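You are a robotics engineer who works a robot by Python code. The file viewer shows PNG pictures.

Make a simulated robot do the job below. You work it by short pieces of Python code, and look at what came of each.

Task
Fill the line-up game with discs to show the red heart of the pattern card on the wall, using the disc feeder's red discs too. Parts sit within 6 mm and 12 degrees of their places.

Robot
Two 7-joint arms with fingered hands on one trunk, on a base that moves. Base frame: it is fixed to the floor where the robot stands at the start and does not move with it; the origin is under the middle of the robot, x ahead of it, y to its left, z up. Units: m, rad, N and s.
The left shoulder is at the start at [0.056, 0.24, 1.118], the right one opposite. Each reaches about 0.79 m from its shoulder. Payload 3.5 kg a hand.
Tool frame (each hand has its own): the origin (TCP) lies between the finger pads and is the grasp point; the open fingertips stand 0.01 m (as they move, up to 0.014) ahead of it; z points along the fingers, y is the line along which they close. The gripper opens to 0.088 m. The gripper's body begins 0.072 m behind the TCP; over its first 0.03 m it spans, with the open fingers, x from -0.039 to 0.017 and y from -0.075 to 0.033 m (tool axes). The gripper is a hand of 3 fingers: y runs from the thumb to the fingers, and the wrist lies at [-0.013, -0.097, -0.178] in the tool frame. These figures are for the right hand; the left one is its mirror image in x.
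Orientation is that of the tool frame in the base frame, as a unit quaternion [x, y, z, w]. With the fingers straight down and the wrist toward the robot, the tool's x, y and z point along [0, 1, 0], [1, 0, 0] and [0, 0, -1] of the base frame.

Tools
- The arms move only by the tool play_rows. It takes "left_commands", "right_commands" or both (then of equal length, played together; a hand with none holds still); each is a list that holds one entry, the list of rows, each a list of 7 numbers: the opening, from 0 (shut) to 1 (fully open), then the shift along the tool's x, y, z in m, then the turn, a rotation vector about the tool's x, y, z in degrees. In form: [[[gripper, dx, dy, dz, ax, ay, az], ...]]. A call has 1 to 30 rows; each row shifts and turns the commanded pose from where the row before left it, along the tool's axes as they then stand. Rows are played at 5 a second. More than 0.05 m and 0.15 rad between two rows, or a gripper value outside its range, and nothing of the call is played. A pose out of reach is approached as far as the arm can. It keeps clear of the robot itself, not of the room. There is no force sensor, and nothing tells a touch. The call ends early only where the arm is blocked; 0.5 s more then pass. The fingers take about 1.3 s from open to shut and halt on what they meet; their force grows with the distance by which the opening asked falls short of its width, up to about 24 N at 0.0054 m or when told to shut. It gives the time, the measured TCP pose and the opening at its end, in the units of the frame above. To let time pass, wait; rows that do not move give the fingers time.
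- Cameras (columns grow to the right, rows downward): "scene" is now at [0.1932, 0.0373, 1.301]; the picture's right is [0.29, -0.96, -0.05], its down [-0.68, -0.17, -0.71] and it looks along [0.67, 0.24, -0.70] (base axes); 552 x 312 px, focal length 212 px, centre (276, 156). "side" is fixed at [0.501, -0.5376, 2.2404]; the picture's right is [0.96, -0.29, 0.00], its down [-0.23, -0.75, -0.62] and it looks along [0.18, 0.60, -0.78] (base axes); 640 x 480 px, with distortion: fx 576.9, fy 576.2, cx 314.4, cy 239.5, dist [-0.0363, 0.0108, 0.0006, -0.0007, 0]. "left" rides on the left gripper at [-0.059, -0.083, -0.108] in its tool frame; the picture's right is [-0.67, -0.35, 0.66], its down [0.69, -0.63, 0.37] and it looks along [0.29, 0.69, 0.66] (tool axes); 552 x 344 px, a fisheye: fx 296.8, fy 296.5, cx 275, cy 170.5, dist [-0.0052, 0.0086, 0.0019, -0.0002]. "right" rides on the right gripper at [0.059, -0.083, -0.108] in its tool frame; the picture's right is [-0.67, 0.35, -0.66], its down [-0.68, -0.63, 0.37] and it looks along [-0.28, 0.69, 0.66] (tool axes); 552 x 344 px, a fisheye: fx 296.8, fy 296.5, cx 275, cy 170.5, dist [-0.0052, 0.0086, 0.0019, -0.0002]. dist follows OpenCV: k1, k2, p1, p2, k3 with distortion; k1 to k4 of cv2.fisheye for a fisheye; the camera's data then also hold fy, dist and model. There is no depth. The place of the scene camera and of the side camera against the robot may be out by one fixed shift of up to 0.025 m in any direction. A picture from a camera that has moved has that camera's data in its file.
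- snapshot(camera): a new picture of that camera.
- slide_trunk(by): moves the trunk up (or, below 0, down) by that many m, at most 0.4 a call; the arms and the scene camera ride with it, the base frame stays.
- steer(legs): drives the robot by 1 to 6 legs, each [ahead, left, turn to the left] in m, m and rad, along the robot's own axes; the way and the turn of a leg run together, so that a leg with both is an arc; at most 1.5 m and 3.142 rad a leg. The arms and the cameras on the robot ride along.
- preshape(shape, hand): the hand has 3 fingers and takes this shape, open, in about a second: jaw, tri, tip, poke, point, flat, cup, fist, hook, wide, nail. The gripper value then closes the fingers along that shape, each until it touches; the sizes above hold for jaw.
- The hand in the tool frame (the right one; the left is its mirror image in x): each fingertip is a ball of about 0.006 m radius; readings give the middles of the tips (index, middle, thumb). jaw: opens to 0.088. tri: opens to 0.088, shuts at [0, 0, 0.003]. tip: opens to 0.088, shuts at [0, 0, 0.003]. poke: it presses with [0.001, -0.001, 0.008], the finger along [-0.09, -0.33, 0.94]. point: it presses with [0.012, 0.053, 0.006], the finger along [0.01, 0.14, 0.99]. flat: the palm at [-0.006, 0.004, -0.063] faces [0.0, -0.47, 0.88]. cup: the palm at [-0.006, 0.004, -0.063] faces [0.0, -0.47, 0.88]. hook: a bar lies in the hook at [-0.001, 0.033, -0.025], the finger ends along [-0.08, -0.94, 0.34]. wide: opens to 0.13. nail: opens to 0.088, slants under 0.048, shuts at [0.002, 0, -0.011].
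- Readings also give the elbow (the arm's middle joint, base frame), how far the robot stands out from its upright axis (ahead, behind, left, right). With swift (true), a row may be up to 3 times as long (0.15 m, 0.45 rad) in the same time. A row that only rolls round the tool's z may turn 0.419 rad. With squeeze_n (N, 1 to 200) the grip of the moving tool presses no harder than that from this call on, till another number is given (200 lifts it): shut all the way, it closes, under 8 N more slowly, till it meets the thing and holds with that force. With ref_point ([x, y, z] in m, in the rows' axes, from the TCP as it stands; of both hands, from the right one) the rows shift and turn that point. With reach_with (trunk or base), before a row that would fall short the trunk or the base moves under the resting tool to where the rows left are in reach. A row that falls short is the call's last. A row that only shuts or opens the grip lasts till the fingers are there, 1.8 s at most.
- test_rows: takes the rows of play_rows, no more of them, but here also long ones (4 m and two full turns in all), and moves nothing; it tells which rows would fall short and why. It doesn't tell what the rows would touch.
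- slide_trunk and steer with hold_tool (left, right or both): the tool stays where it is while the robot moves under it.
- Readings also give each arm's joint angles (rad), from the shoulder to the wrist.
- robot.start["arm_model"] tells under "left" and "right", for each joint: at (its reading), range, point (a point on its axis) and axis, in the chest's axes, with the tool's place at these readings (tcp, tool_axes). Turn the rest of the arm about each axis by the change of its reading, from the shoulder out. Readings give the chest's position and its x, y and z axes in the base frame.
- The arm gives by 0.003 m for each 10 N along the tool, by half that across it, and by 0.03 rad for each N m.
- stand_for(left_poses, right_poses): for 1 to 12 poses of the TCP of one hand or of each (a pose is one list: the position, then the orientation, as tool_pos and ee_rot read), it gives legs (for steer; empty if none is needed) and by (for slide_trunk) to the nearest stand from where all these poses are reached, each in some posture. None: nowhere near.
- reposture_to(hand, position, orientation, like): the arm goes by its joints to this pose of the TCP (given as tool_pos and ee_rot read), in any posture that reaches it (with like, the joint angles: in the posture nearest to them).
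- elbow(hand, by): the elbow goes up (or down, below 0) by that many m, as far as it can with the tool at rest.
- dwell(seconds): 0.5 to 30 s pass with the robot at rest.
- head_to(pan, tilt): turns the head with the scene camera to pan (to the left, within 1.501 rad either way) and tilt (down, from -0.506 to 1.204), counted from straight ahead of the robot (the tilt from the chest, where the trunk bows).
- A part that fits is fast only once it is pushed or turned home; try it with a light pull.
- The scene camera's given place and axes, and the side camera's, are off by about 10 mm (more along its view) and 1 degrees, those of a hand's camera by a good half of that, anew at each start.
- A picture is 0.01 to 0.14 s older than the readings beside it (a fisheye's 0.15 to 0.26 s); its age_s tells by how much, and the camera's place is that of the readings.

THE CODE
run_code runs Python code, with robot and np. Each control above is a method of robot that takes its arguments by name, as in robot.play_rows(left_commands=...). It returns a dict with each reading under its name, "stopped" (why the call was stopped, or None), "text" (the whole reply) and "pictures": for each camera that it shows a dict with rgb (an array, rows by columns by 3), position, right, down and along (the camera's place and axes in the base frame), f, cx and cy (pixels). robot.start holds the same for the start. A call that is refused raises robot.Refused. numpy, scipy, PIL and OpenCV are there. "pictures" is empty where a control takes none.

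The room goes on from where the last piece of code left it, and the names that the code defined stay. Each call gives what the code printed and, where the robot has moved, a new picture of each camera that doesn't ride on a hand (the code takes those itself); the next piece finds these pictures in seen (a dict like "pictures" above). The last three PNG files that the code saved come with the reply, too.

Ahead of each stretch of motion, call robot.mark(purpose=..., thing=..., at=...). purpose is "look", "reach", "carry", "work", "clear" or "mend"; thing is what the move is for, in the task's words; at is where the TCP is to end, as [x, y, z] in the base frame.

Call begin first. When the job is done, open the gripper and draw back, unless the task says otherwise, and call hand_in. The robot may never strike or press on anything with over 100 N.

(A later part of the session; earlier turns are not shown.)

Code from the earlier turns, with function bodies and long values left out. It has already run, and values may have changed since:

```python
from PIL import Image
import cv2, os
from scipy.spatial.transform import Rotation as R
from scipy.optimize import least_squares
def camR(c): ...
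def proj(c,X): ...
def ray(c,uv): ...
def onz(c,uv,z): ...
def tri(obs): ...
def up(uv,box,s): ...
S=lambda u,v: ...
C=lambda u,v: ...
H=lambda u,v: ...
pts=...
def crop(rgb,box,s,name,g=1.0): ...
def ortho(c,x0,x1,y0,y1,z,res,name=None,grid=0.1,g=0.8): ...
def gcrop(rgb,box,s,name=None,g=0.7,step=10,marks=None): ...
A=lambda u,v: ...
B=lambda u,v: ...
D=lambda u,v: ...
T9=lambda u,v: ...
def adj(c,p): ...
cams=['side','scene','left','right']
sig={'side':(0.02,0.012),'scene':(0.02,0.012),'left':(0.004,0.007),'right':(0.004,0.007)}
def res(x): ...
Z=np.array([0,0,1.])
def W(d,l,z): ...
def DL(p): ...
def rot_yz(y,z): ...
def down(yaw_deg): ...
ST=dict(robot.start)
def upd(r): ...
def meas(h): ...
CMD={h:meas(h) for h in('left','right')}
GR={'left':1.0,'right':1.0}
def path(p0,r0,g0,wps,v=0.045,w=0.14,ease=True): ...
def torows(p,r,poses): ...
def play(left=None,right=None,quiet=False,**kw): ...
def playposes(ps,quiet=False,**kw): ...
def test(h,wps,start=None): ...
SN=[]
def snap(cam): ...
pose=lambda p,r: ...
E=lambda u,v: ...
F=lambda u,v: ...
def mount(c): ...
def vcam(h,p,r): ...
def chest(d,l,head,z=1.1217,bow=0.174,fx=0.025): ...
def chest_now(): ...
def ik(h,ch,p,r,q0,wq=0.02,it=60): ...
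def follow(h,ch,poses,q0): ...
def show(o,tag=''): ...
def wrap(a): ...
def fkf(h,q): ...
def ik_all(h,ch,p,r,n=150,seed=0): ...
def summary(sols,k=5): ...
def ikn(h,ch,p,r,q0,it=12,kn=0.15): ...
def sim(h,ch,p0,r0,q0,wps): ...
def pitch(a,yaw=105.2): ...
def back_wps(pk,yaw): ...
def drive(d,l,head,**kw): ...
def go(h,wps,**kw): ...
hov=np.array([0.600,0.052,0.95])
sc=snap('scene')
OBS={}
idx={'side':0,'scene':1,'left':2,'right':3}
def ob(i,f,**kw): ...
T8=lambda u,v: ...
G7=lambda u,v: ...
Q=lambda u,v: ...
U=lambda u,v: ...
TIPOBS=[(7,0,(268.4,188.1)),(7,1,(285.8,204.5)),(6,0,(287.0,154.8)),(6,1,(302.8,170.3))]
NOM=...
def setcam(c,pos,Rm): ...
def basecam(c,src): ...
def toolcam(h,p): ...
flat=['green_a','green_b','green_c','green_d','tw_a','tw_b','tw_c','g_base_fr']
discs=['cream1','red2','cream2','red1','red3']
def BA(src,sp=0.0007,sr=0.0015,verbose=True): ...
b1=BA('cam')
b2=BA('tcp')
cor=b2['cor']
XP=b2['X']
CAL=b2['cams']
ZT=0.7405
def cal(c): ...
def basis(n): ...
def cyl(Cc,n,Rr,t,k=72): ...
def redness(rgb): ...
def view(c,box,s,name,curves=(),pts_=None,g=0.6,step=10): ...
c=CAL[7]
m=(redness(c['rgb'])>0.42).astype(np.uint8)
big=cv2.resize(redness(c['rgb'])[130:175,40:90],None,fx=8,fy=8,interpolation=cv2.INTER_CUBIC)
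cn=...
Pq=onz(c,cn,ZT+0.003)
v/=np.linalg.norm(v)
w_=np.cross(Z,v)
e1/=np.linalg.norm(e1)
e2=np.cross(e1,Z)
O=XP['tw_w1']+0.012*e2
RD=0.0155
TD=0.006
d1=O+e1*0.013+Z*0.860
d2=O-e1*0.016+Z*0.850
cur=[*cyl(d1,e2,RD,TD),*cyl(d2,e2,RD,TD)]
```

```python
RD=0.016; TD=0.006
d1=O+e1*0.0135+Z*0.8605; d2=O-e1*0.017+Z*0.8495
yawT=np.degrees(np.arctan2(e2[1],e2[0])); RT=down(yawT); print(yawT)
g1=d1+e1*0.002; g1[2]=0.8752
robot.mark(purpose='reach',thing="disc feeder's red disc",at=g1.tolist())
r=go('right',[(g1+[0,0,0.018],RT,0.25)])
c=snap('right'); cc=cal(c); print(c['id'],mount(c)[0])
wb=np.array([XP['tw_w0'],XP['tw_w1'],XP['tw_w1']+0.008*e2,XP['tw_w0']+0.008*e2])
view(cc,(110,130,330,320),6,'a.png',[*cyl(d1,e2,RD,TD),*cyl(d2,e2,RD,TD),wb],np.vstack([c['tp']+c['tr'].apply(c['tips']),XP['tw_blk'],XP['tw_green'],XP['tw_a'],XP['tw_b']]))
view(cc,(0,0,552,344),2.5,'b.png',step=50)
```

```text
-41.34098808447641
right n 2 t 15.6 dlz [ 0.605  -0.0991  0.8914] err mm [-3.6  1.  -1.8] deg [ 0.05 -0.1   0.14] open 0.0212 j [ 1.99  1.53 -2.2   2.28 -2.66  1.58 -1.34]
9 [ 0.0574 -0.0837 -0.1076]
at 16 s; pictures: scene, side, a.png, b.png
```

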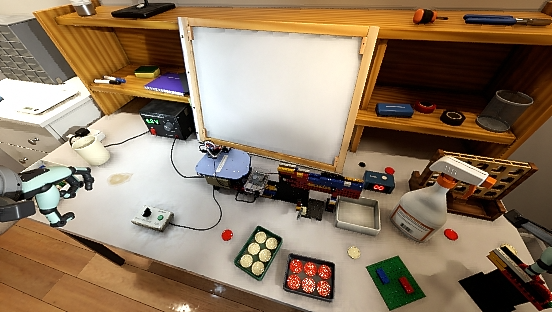

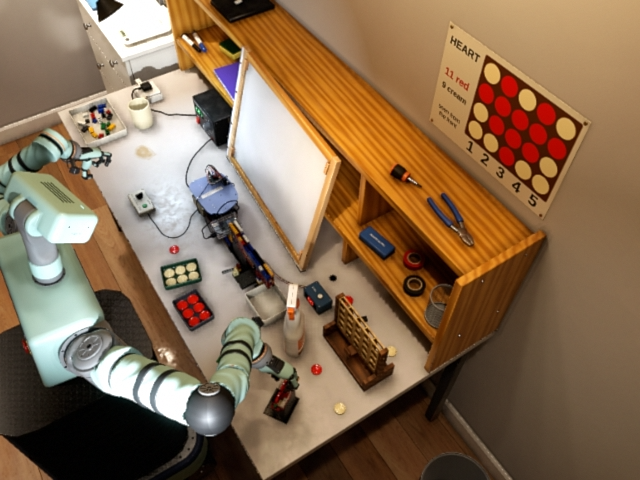

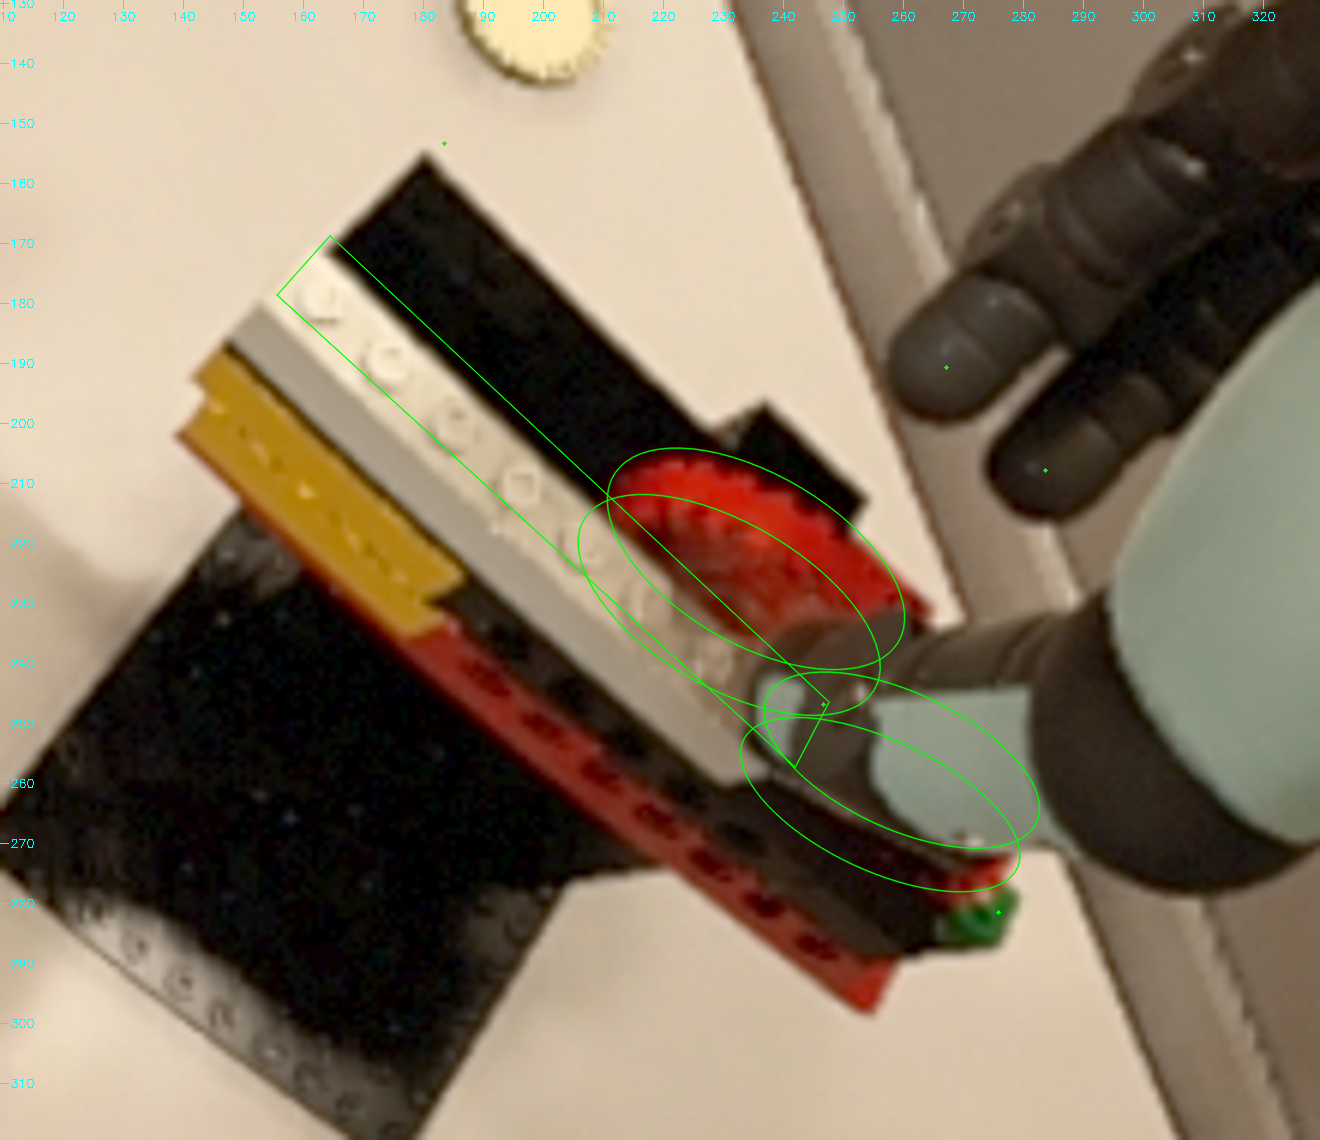

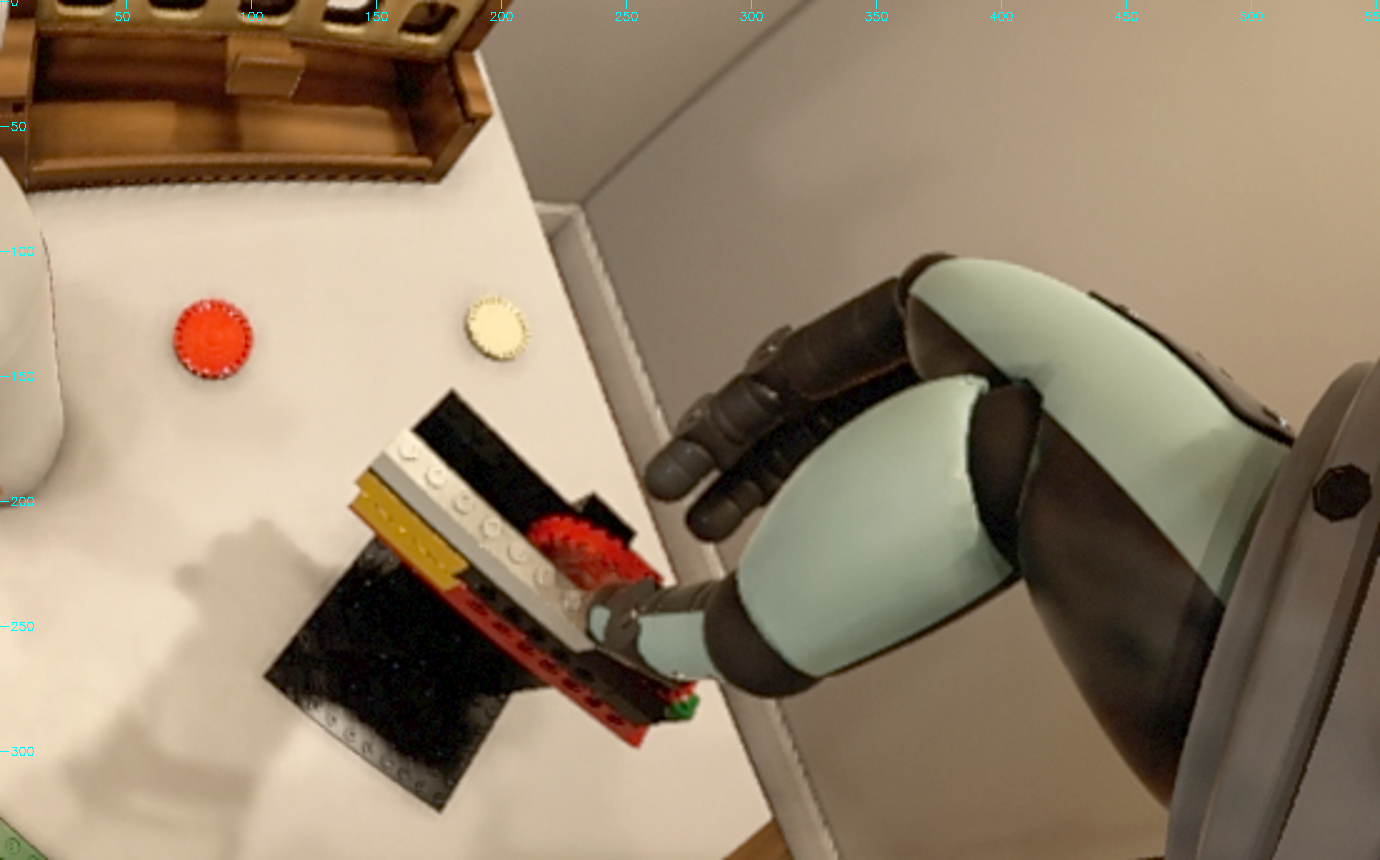

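```python
V=lambda u,v:up((u,v),(110,130),6); V2=lambda u,v:up((u,v),(0,0),2.5)
ob(9,V,tw_blk=(426,150),tw_w0=(259,303),tw_yel=(175,436),tw_red=(873,1018),tw_green=(985,918))
ob(9,V2,tw_a=(263,677),tw_b=(441,812),red2=(213,338),cream2=(497,327),g_base_fr=(440,182))
TIPOBS+=[(9,0,V(943,367)),(9,1,V(1042,465))]
b2=BA('tcp',sp=0.001); cor=b2['cor']; XP=b2['X']; CAL=b2['cams']
def truetool(cc):
    t=toolcam(cc['cam'],cor[cc['cam']]); Rt=R.from_matrix(camR(cc)@camR(t).T); return cc['position']-Rt.apply(t['position']),Rt
for i in(3,6,7,9):
    p,r=truetool(CAL[i]); m=NOM['right']; s=SN[i]; pc=s['position']-(R.from_matrix(camR(s))*m[1].inv()).apply(m[0])
    print(i,'true-read',(DL(p-s['tp'])*1000).round(1),'true-cam',(DL(p-pc)*1000).round(1),np.degrees((s['tr'].inv()*r).as_rotvec()).round(2))
print('true-cmd',(DL(truetool(CAL[9])[0]-CMD['right'][0])*1000).round(1),(DL(truetool(CAL[7])[0]-hov)*1000).round(1))
e1=XP['tw_w0']-XP['tw_w1']; e1[2]=0; e1/=np.linalg.norm(e1); e2=np.cross(e1,Z); O=XP['tw_w1']+0.012*e2; O[2]=0
print(DL(XP['tw_w0']),DL(XP['tw_w1']),DL(XP['tw_blk']),np.degrees(np.arctan2(e1[1],e1[0])))
d1=O+e1*0.0135+Z*0.8605; d2=O-e1*0.017+Z*0.8495
wb=np.array([XP['tw_w0'],XP['tw_w1'],XP['tw_w1']+0.008*e2,XP['tw_w0']+0.008*e2])
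view(CAL[9],(140,140,300,300),7,'a.png',[*cyl(d1,e2,RD,TD),*cyl(d2,e2,RD,TD),wb])
p,r=truetool(CAL[9]); print('disc in tool',r.inv().apply(d1-p))
```

```text
tcp cost 62.9 table 0.7387
   side [ -5.2448   6.3568 -12.3883  -7.3543   9.3217   0.7197]
   scene [ -4.2024  -5.3276 -28.2836  -8.6046   9.9641   0.8723]
   left [-2.1288 -5.0415  1.1475 -6.2292  0.8885 -3.652 ]
   right [ 3.4205  3.9956  1.4063 -0.7275 -3.6879  0.1009]
   snap 0 side [-0.   0.  -0.  -0.1  0.1  0. ]
   snap 1 scene [ 0.4  1.2 -0.9 -1.6  0.1 -0.8]
   snap 2 left [-2.2  0.1 -0.9  0.  -0.3  0.3]
   snap 3 right [-0.   0.1  0.4  0.  -0.2 -1.6]
   snap 4 left [ 0.7  0.1  0.3  0.   0.1 -0.1]
   snap 5 left [ 0.2 -0.4  0.5 -0.3  0.2 -0.3]
   snap 6 right [ 0.8  1.5 -0.1 -0.5  0.5  0.6]
   snap 7 right [-2.9  0.6 -0.   1.6 -1.2 -0.3]
   snap 8 scene [-0.4 -1.3  0.7  1.1  0.3  0.9]
   snap 9 right [ 0.7 -0.5 -0.3 -1.4  0.7  1. ]
   tips [[0.4, -0.2], [-0.7, -0.6], [0.5, 0.4], [-2.0, -2.0], [0.2, -0.0], [0.4, 0.9]]
3 true-read [ 0.2 -0.2 -0.3] true-cam [ 0.  -0.3  1.2] [ 0.03 -0.05 -0.06]
6 true-read [-0.7 -1.6  0.1] true-cam [ 0.8 -2.4  3.3] [-0.01 -0.    0.05]
7 true-read [ 0.9  2.  -2.1] true-cam [ 1.4 -0.4 -1.9] [-0.01  0.06 -0.1 ]
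9 true-read [-0.1 -0.3  0.9] true-cam [1.8 0.1 1.1] [ 0.01 -0.01  0.11]
true-cmd [-3.7  0.7 -0.9] [-0.8  1.  -2.6]
[ 0.643  -0.063   0.8628] [ 0.5892 -0.0987  0.8608] [ 0.6545 -0.0842  0.8627] 48.737745073429835
disc in tool [0.0009 0.0027 0.0318]
at 16 s; pictures: a.png
```

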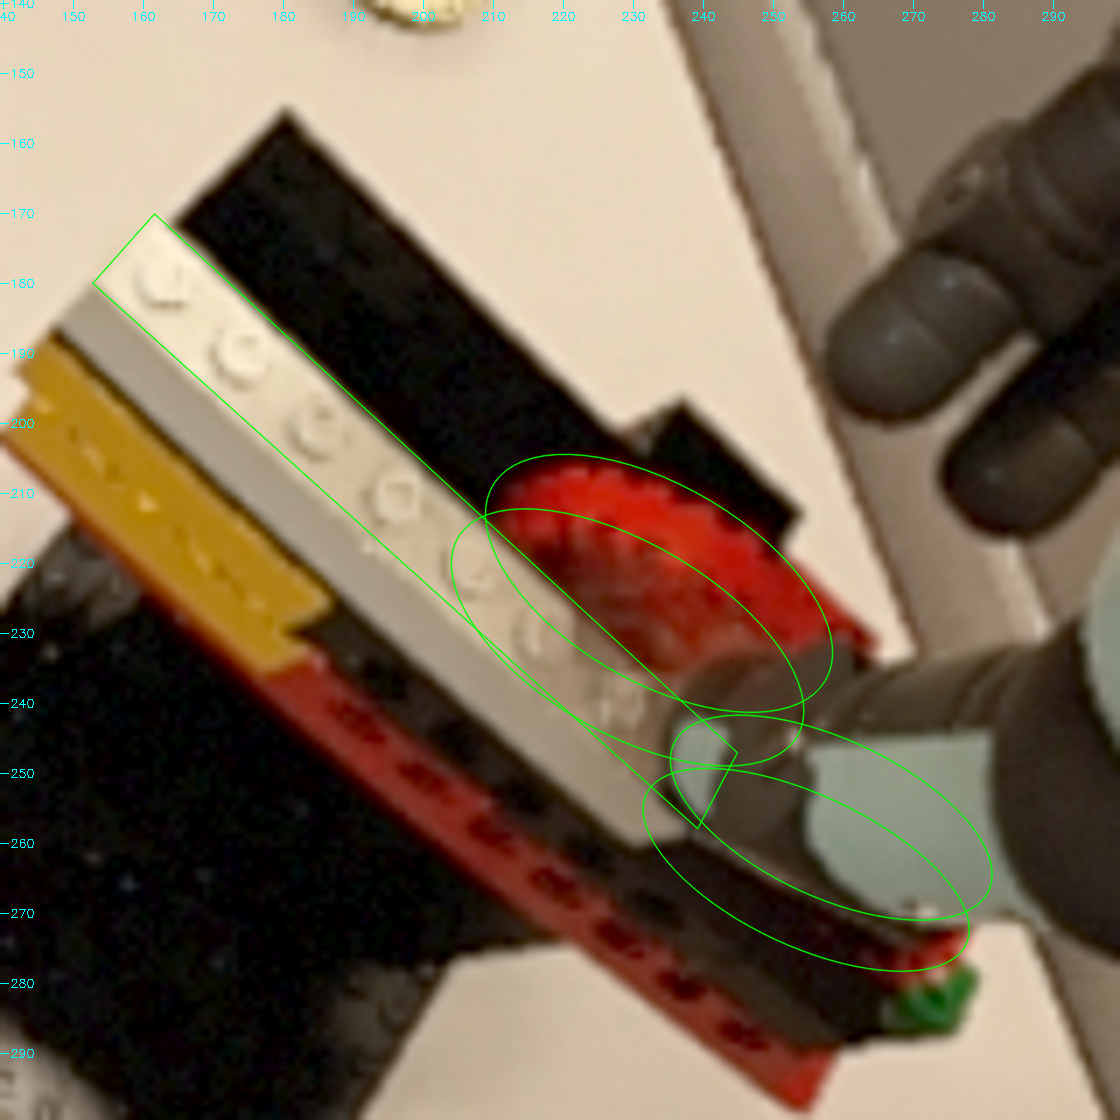

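```python
def shift(a,b,box):
    g=lambda c:cv2.cvtColor(c['rgb'],cv2.COLOR_RGB2GRAY)[box[1]:box[3],box[0]:box[2]].astype(np.float32)
    Wm=np.eye(2,3,dtype=np.float32); _,Wm=cv2.findTransformECC(g(a),g(b),Wm,cv2.MOTION_TRANSLATION); return Wm[:,2]
c1=snap('right'); print(ST['clock'],c1['age_s'],SN[9]['age_s'],shift(SN[9],c1,(120,140,220,300)),c1['tp']-SN[9]['tp'],c1['position']-SN[9]['position'])
r=upd(robot.dwell(seconds=0.5)); c2=snap('right'); print(ST['clock'],c2['age_s'],shift(SN[9],c2,(120,140,220,300)),c2['tp']-SN[9]['tp'],c2['position']-SN[9]['position'])
print(r['text'])
```

```text
15.6 0.222 0.222 [-0.0064 -0.0064] [0. 0. 0.] [0. 0. 0.]
16.1 0.234 [ 1.1686 -0.3735] [ 0.     -0.001   0.0013] [0.0008 0.     0.0001]
clock: 16.1
left_tool_pos: [0.2492, 0.8204, 1.0033]
left_ee_rot: [0.451, 0.893, -0.001, 0.002]
left_opening: 0.0492
left_shape: nail
left_fingertips: [[0.0, 0.03, -0.0099], [0.0077, -0.0029, -0.04], [0.0002, -0.0302, -0.0109]]
left_joint angles: [-0.433, 1.03, 1.117, 2.513, 1.951, -2.079, 1.363]
left_elbow: [-0.0728, 0.7898, 1.017]
right_tool_pos: [0.6098, 0.062, 0.8927]
right_ee_rot: [0.912, 0.411, -0.001, 0.0]
right_opening: 0.021
right_shape: jaw
right_fingertips: [[0.0049, 0.0168, 0.0028], [-0.0091, 0.0169, 0.0035], [0.0002, -0.0176, 0.003]]
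right_joint angles: [1.99, 1.536, -2.196, 2.283, -2.662, 1.585, -1.346]
right_elbow: [0.4343, -0.1008, 1.2353]
trunk travel left (down, up): [-0.2, 0.254]
robot x, y, heading: [0.0998, 0.3112, 0.26]
stands out: [0.463, 0.261, 0.572, 0.564]
chest position: [0.1208, 0.3174, 1.1248]
chest axes: [[0.9521, 0.2548, -0.1691], [-0.2586, 0.966, -0.0003], [0.1633, 0.044, 0.9856]]
head pan, tilt: [0.295, 0.613]
at 16 s; pictures: scene, side
```

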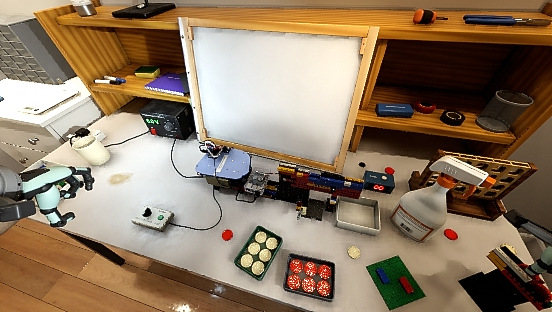

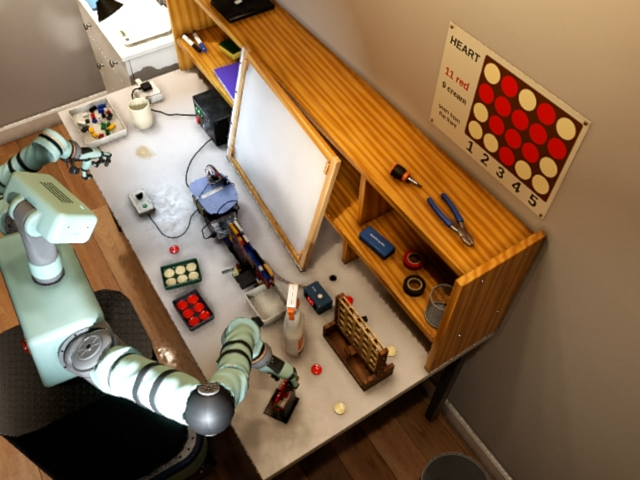

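```python
def rel(h,dt): p,r=CMD[h]; return p+r.apply(dt)
def hold(h,g,n=1): return [(CMD[h][0],CMD[h][1],g)]*n
def grip(h,g,**kw): return playposes({h:hold(h,g)},**kw)
def go(h,wps,still=0,check=True,after=None,**kw):
    if check:
        t=test(h,wps)
        if 'every row is in reach' not in t['text']: print('NOT PLAYED:',t['text']); return None
    ps=path(*CMD[h],GR[h],wps); ps+= [ps[-1]]*still
    if after is not None: ps+=[(ps[-1][0],ps[-1][1],after)]
    return playposes({h:ps},**kw)
p=rel('right',[0.0023,0.0034,0.0185]); r_=CMD['right'][1]
r=go('right',[(p+[0,0,0.010],r_,0.22,0.01),(p,r_,0.2,0.006)],still=1,after=0.0,squeeze_n=6)
print(ST['right_fingertips'])
c=snap('right'); view(cal(c),(150,130,340,320),6,'a.png')
```

```text
right n 5 t 22.1 dlz [ 0.6098 -0.1033  0.8771] err mm [-2.5 -1.6  2.4] deg [ 0.05 -0.1   0.14] open 0.0084 j [ 1.93  1.5  -2.19  2.25 -2.68  1.55 -1.3 ]
[[0.005, 0.0067, 0.0029], [-0.0082, 0.0105, 0.0027], [-0.0002, -0.0137, 0.002]]
at 22 s; pictures: scene, side, a.png
```

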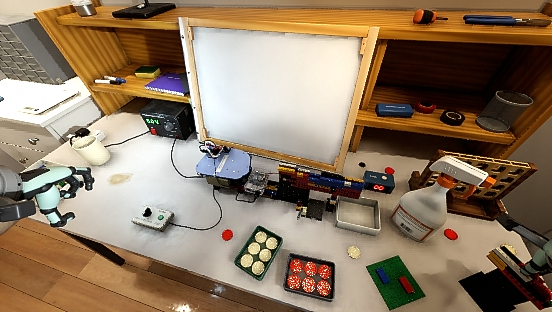

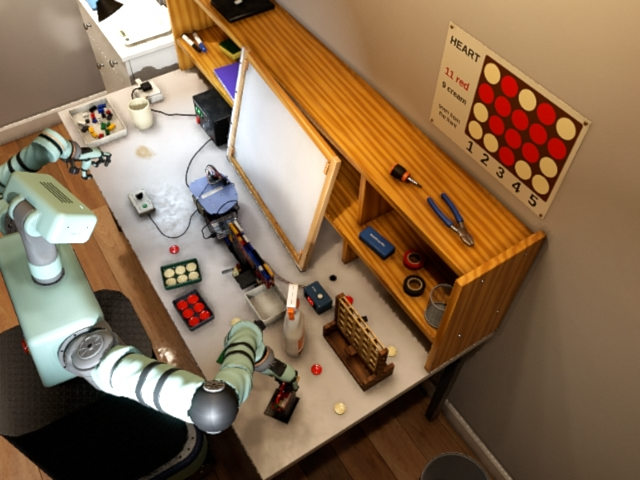

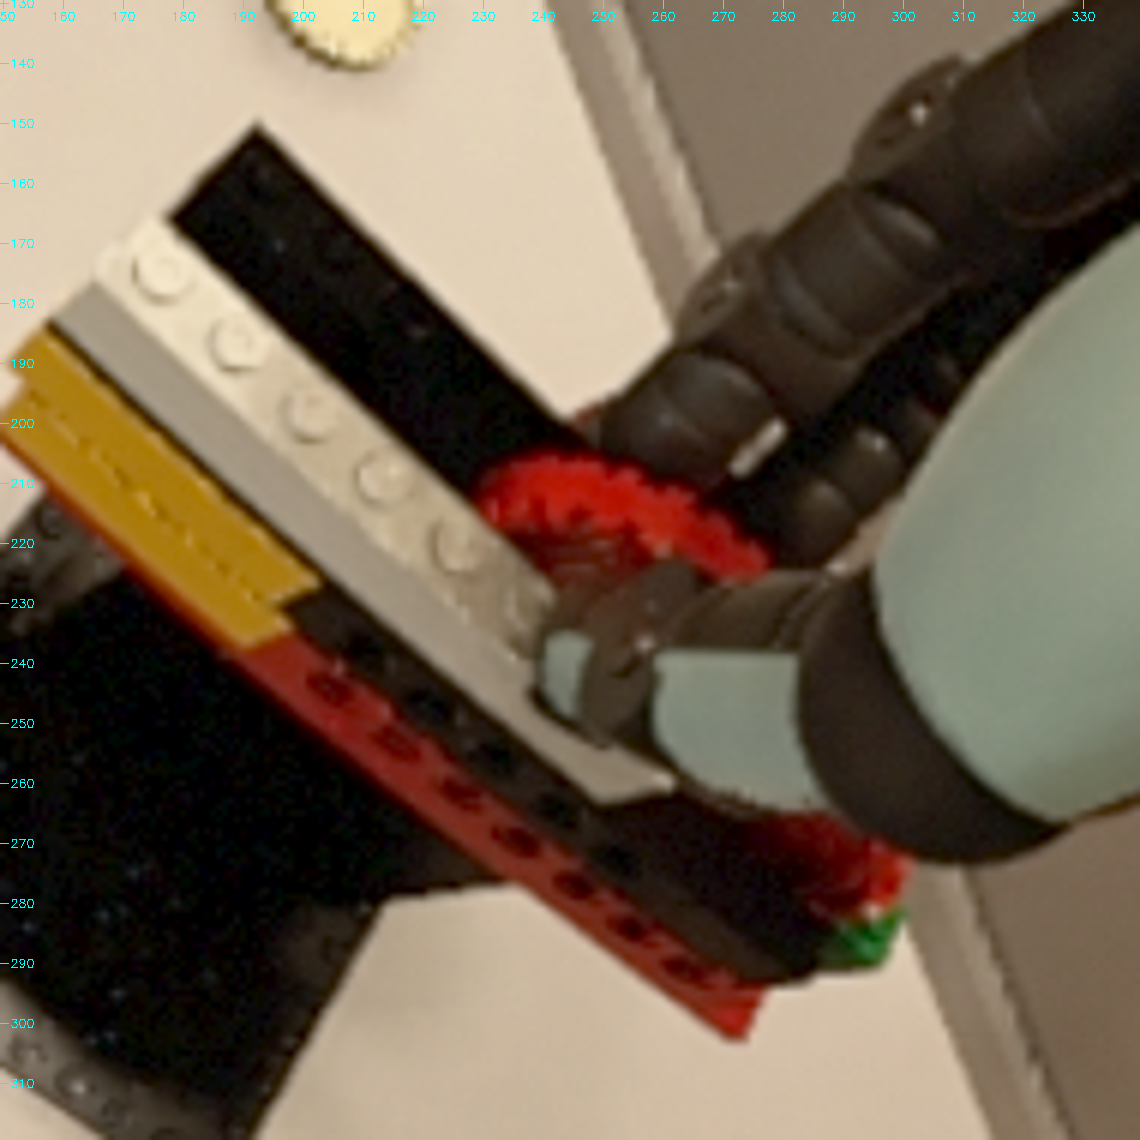

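```python
def pnp(c,P3,uv,sp=0.003,sr=0.002,spx=0.5):
    c0=cal(c); P3=np.array(P3); uv=np.array(uv)
    s=least_squares(lambda x:np.r_[((proj(adj(c0,x),P3)-uv)/spx).ravel(),x[:3]/sp,x[3:]/sr],np.zeros(6),x_scale=0.001)
    return adj(c0,s.x),(s.fun[:-6]*spx).round(1)
V=lambda u,v:up((u,v),(150,130),6)
cc,e=pnp(c,[XP['tw_blk'],XP['tw_w0'],XP['tw_red'],XP['tw_green']],[V(257,121),V(92,282),V(742,1043),V(878,940)]); print(e)
p,r_=truetool(cc); print('true-read',DL(p-c['tp'])*1000,'true-cmd',DL(p-CMD['right'][0])*1000)
for t in c['tips']:
    w=p+r_.apply(t); print('tip along/across/z',(w-O)@e1,(w-O)@e2,w[2])
print('disc in tool',r_.inv().apply(d1-p))
view(cc,(200,170,320,290),9,'a.png',[*cyl(d1,e2,RD,TD),wb],p+r_.apply(c['tips']),g=0.45)
view(cal(c),(0,0,552,344),2.5,'b.png',step=50)
```

```text
[ 2.3 -1.1 -0.2 -0.  -0.4  1.6 -2.2  0.1]
true-read [-0.6538  2.2497 -2.8422] true-cmd [-3.1963  0.6334 -0.4422]
tip along/across/z 0.020307321142211884 0.007775651937154875 0.8713605502571512
tip along/across/z 0.007070238838024649 0.011446609725663213 0.87151456644839
tip along/across/z 0.015304487148489752 -0.01267264308699195 0.8722818985282798
disc in tool [-0.0019 -0.001   0.0138]
at 22 s; pictures: a.png, b.png
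```

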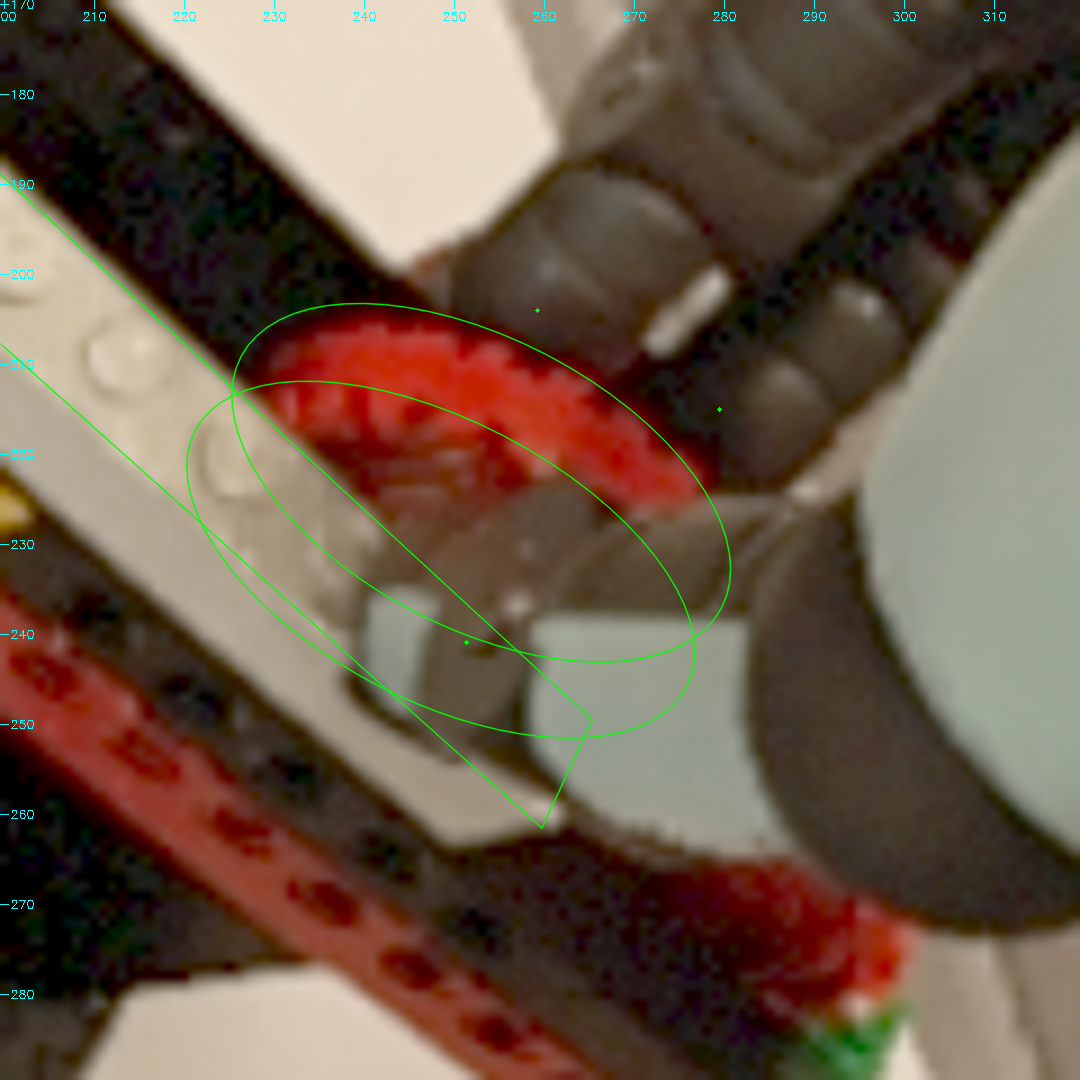

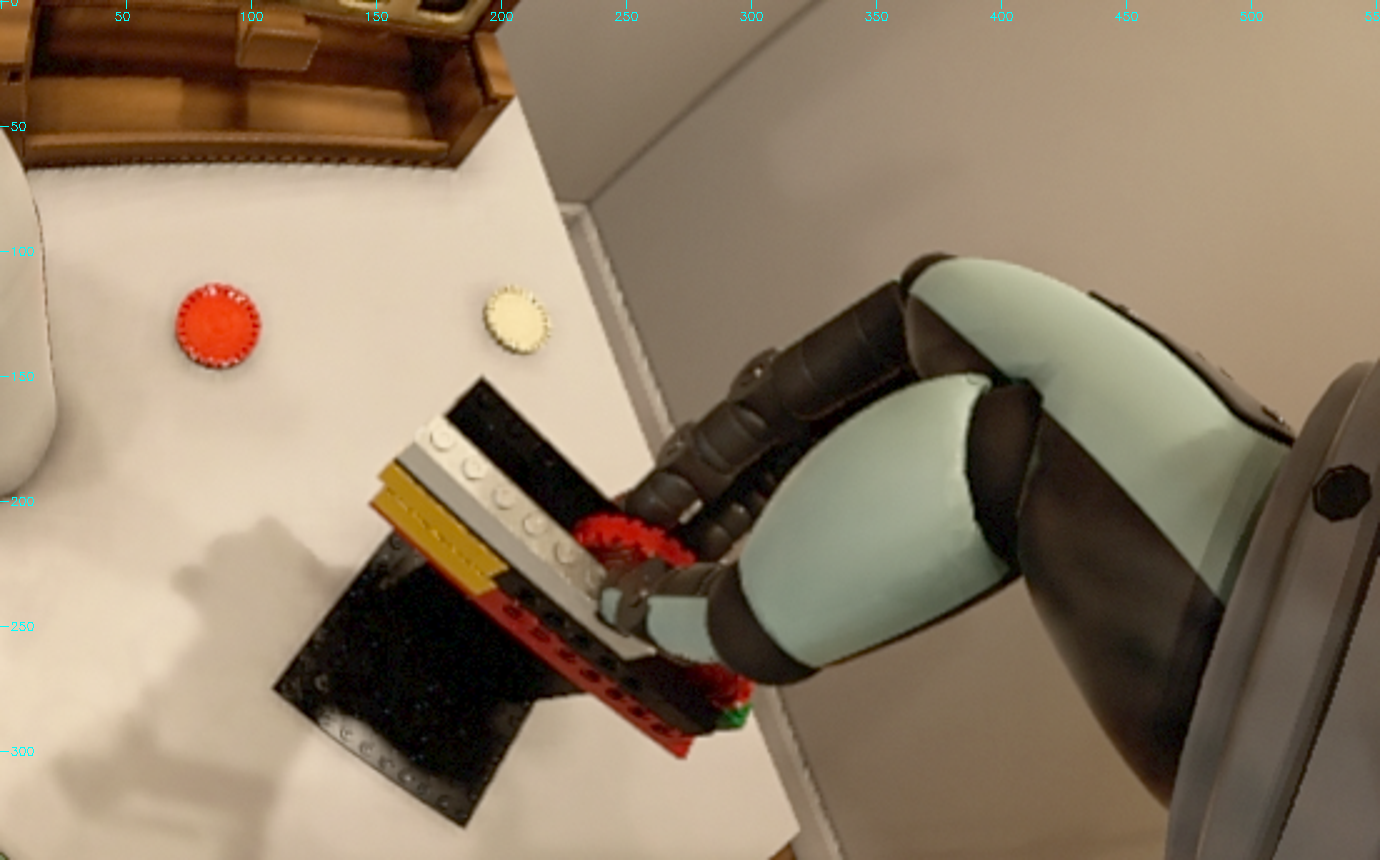

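```python
c0=snap('right'); print(ST['clock'],ST['right_opening'],ST['right_fingertips'])
robot.mark(purpose='carry',thing="disc feeder's red disc",at=W(0.855,-0.083,0.945).tolist())
r=go('right',[(CMD['right'][0]+[0,0,0.006],CMD['right'][1],0.0,0.003)],still=1)
print(ST['right_fingertips'])
c=snap('right'); view(cal(c),(150,130,340,320),6,'a.png',g=0.5); view(cal(c0),(150,130,340,320),6,'b.png',g=0.5)
```

```text
22.1 0.0084 [[0.005, 0.0067, 0.0029], [-0.0082, 0.0105, 0.0027], [-0.0002, -0.0137, 0.002]]
right n 3 t 25.0 dlz [ 0.6095 -0.1024  0.8806] err mm [-2.9 -0.7 -0.1] deg [0.1  0.05 0.14] open 0.0091 j [ 1.95  1.51 -2.19  2.25 -2.68  1.55 -1.31]
[[0.0052, 0.0056, 0.0031], [-0.0083, 0.0079, 0.0027], [0.0004, -0.0089, 0.0011]]
at 25 s; pictures: scene, side, a.png, b.png
```

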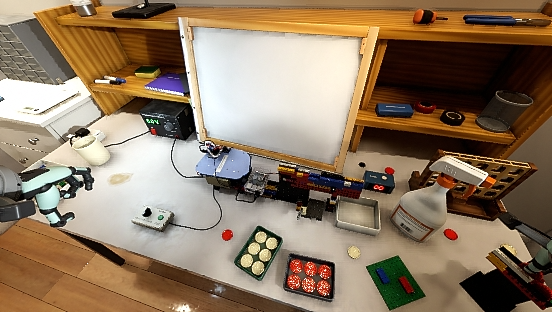

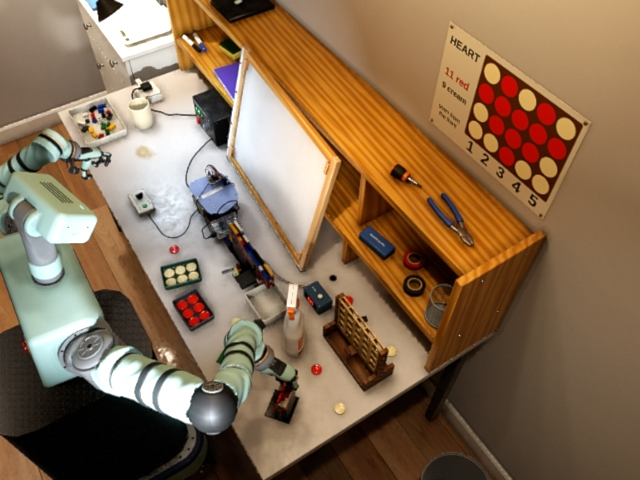

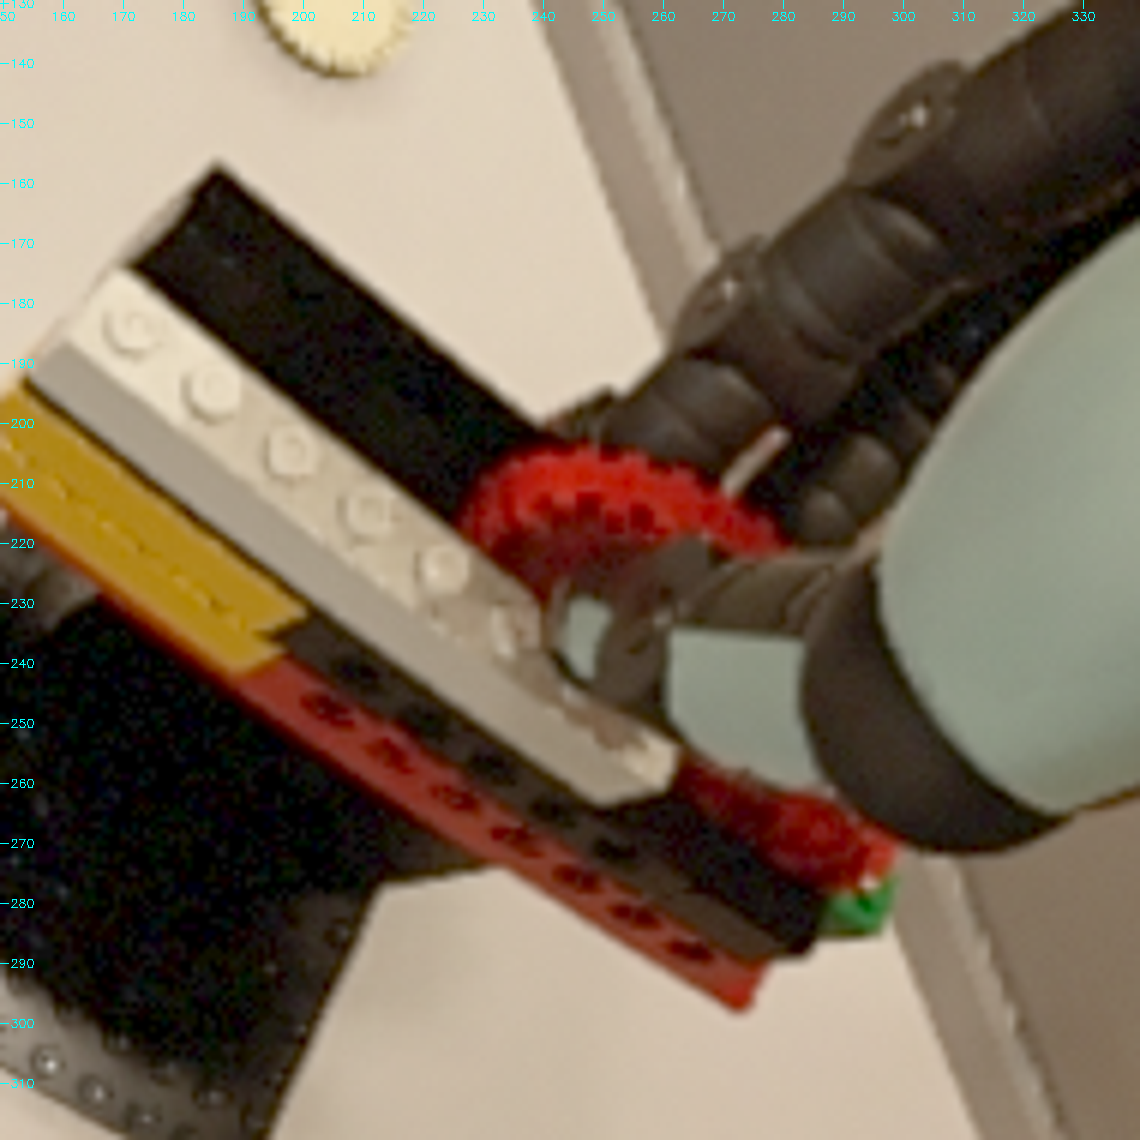

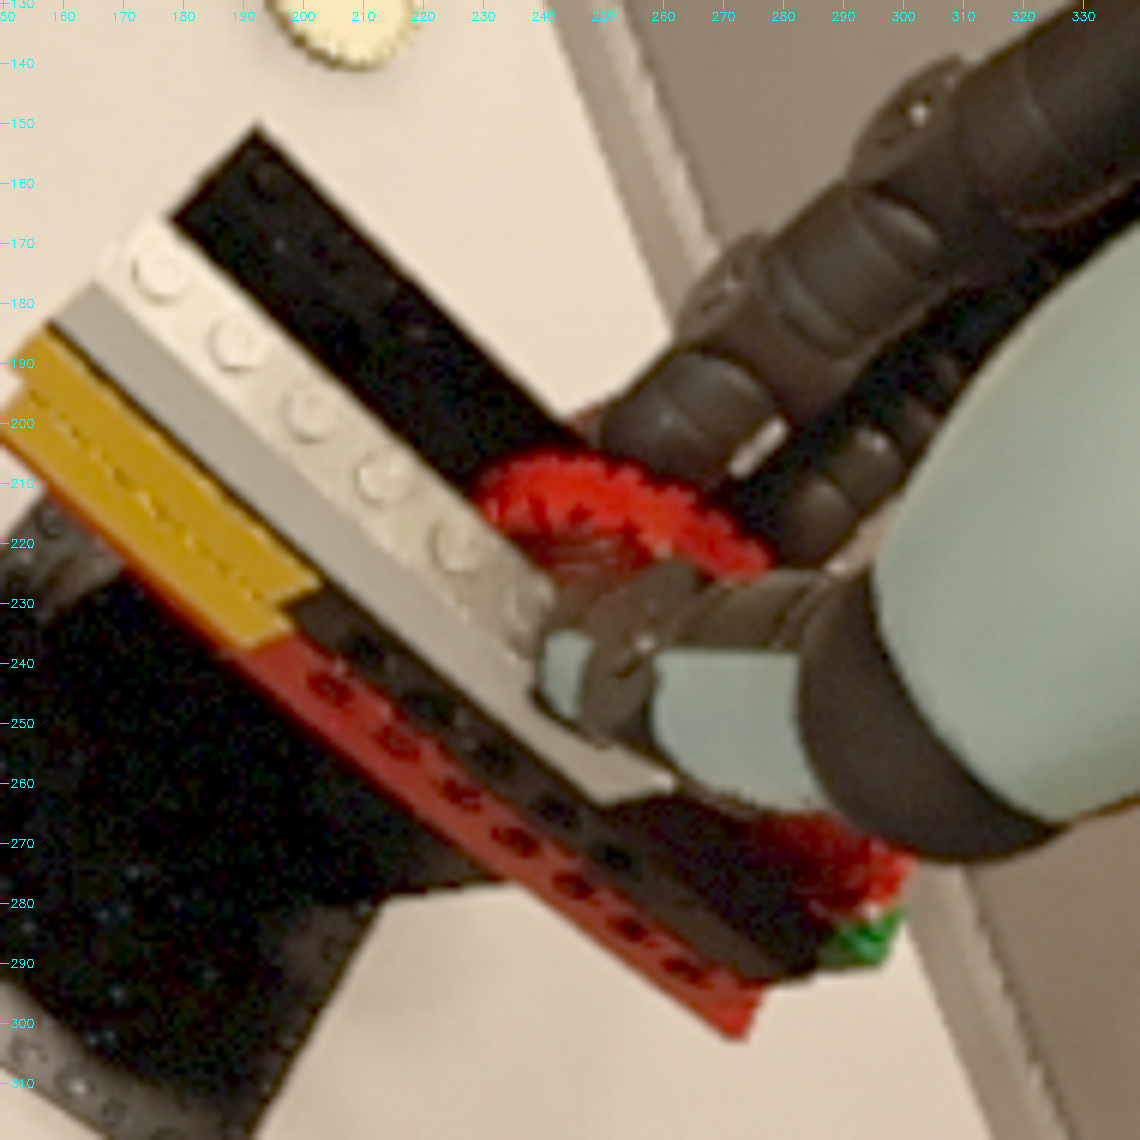

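```python
view(cal(c),(0,0,330,344),4,'a.png',step=20,g=0.6)
gcrop(seen['side']['rgb'],(250,355,320,435),12,'b.png',0.6); gcrop(seen['scene']['rgb'],(450,225,552,312),10,'c.png',0.6)
```

```text
at 25 s; pictures: a.png, b.png, c.png
```

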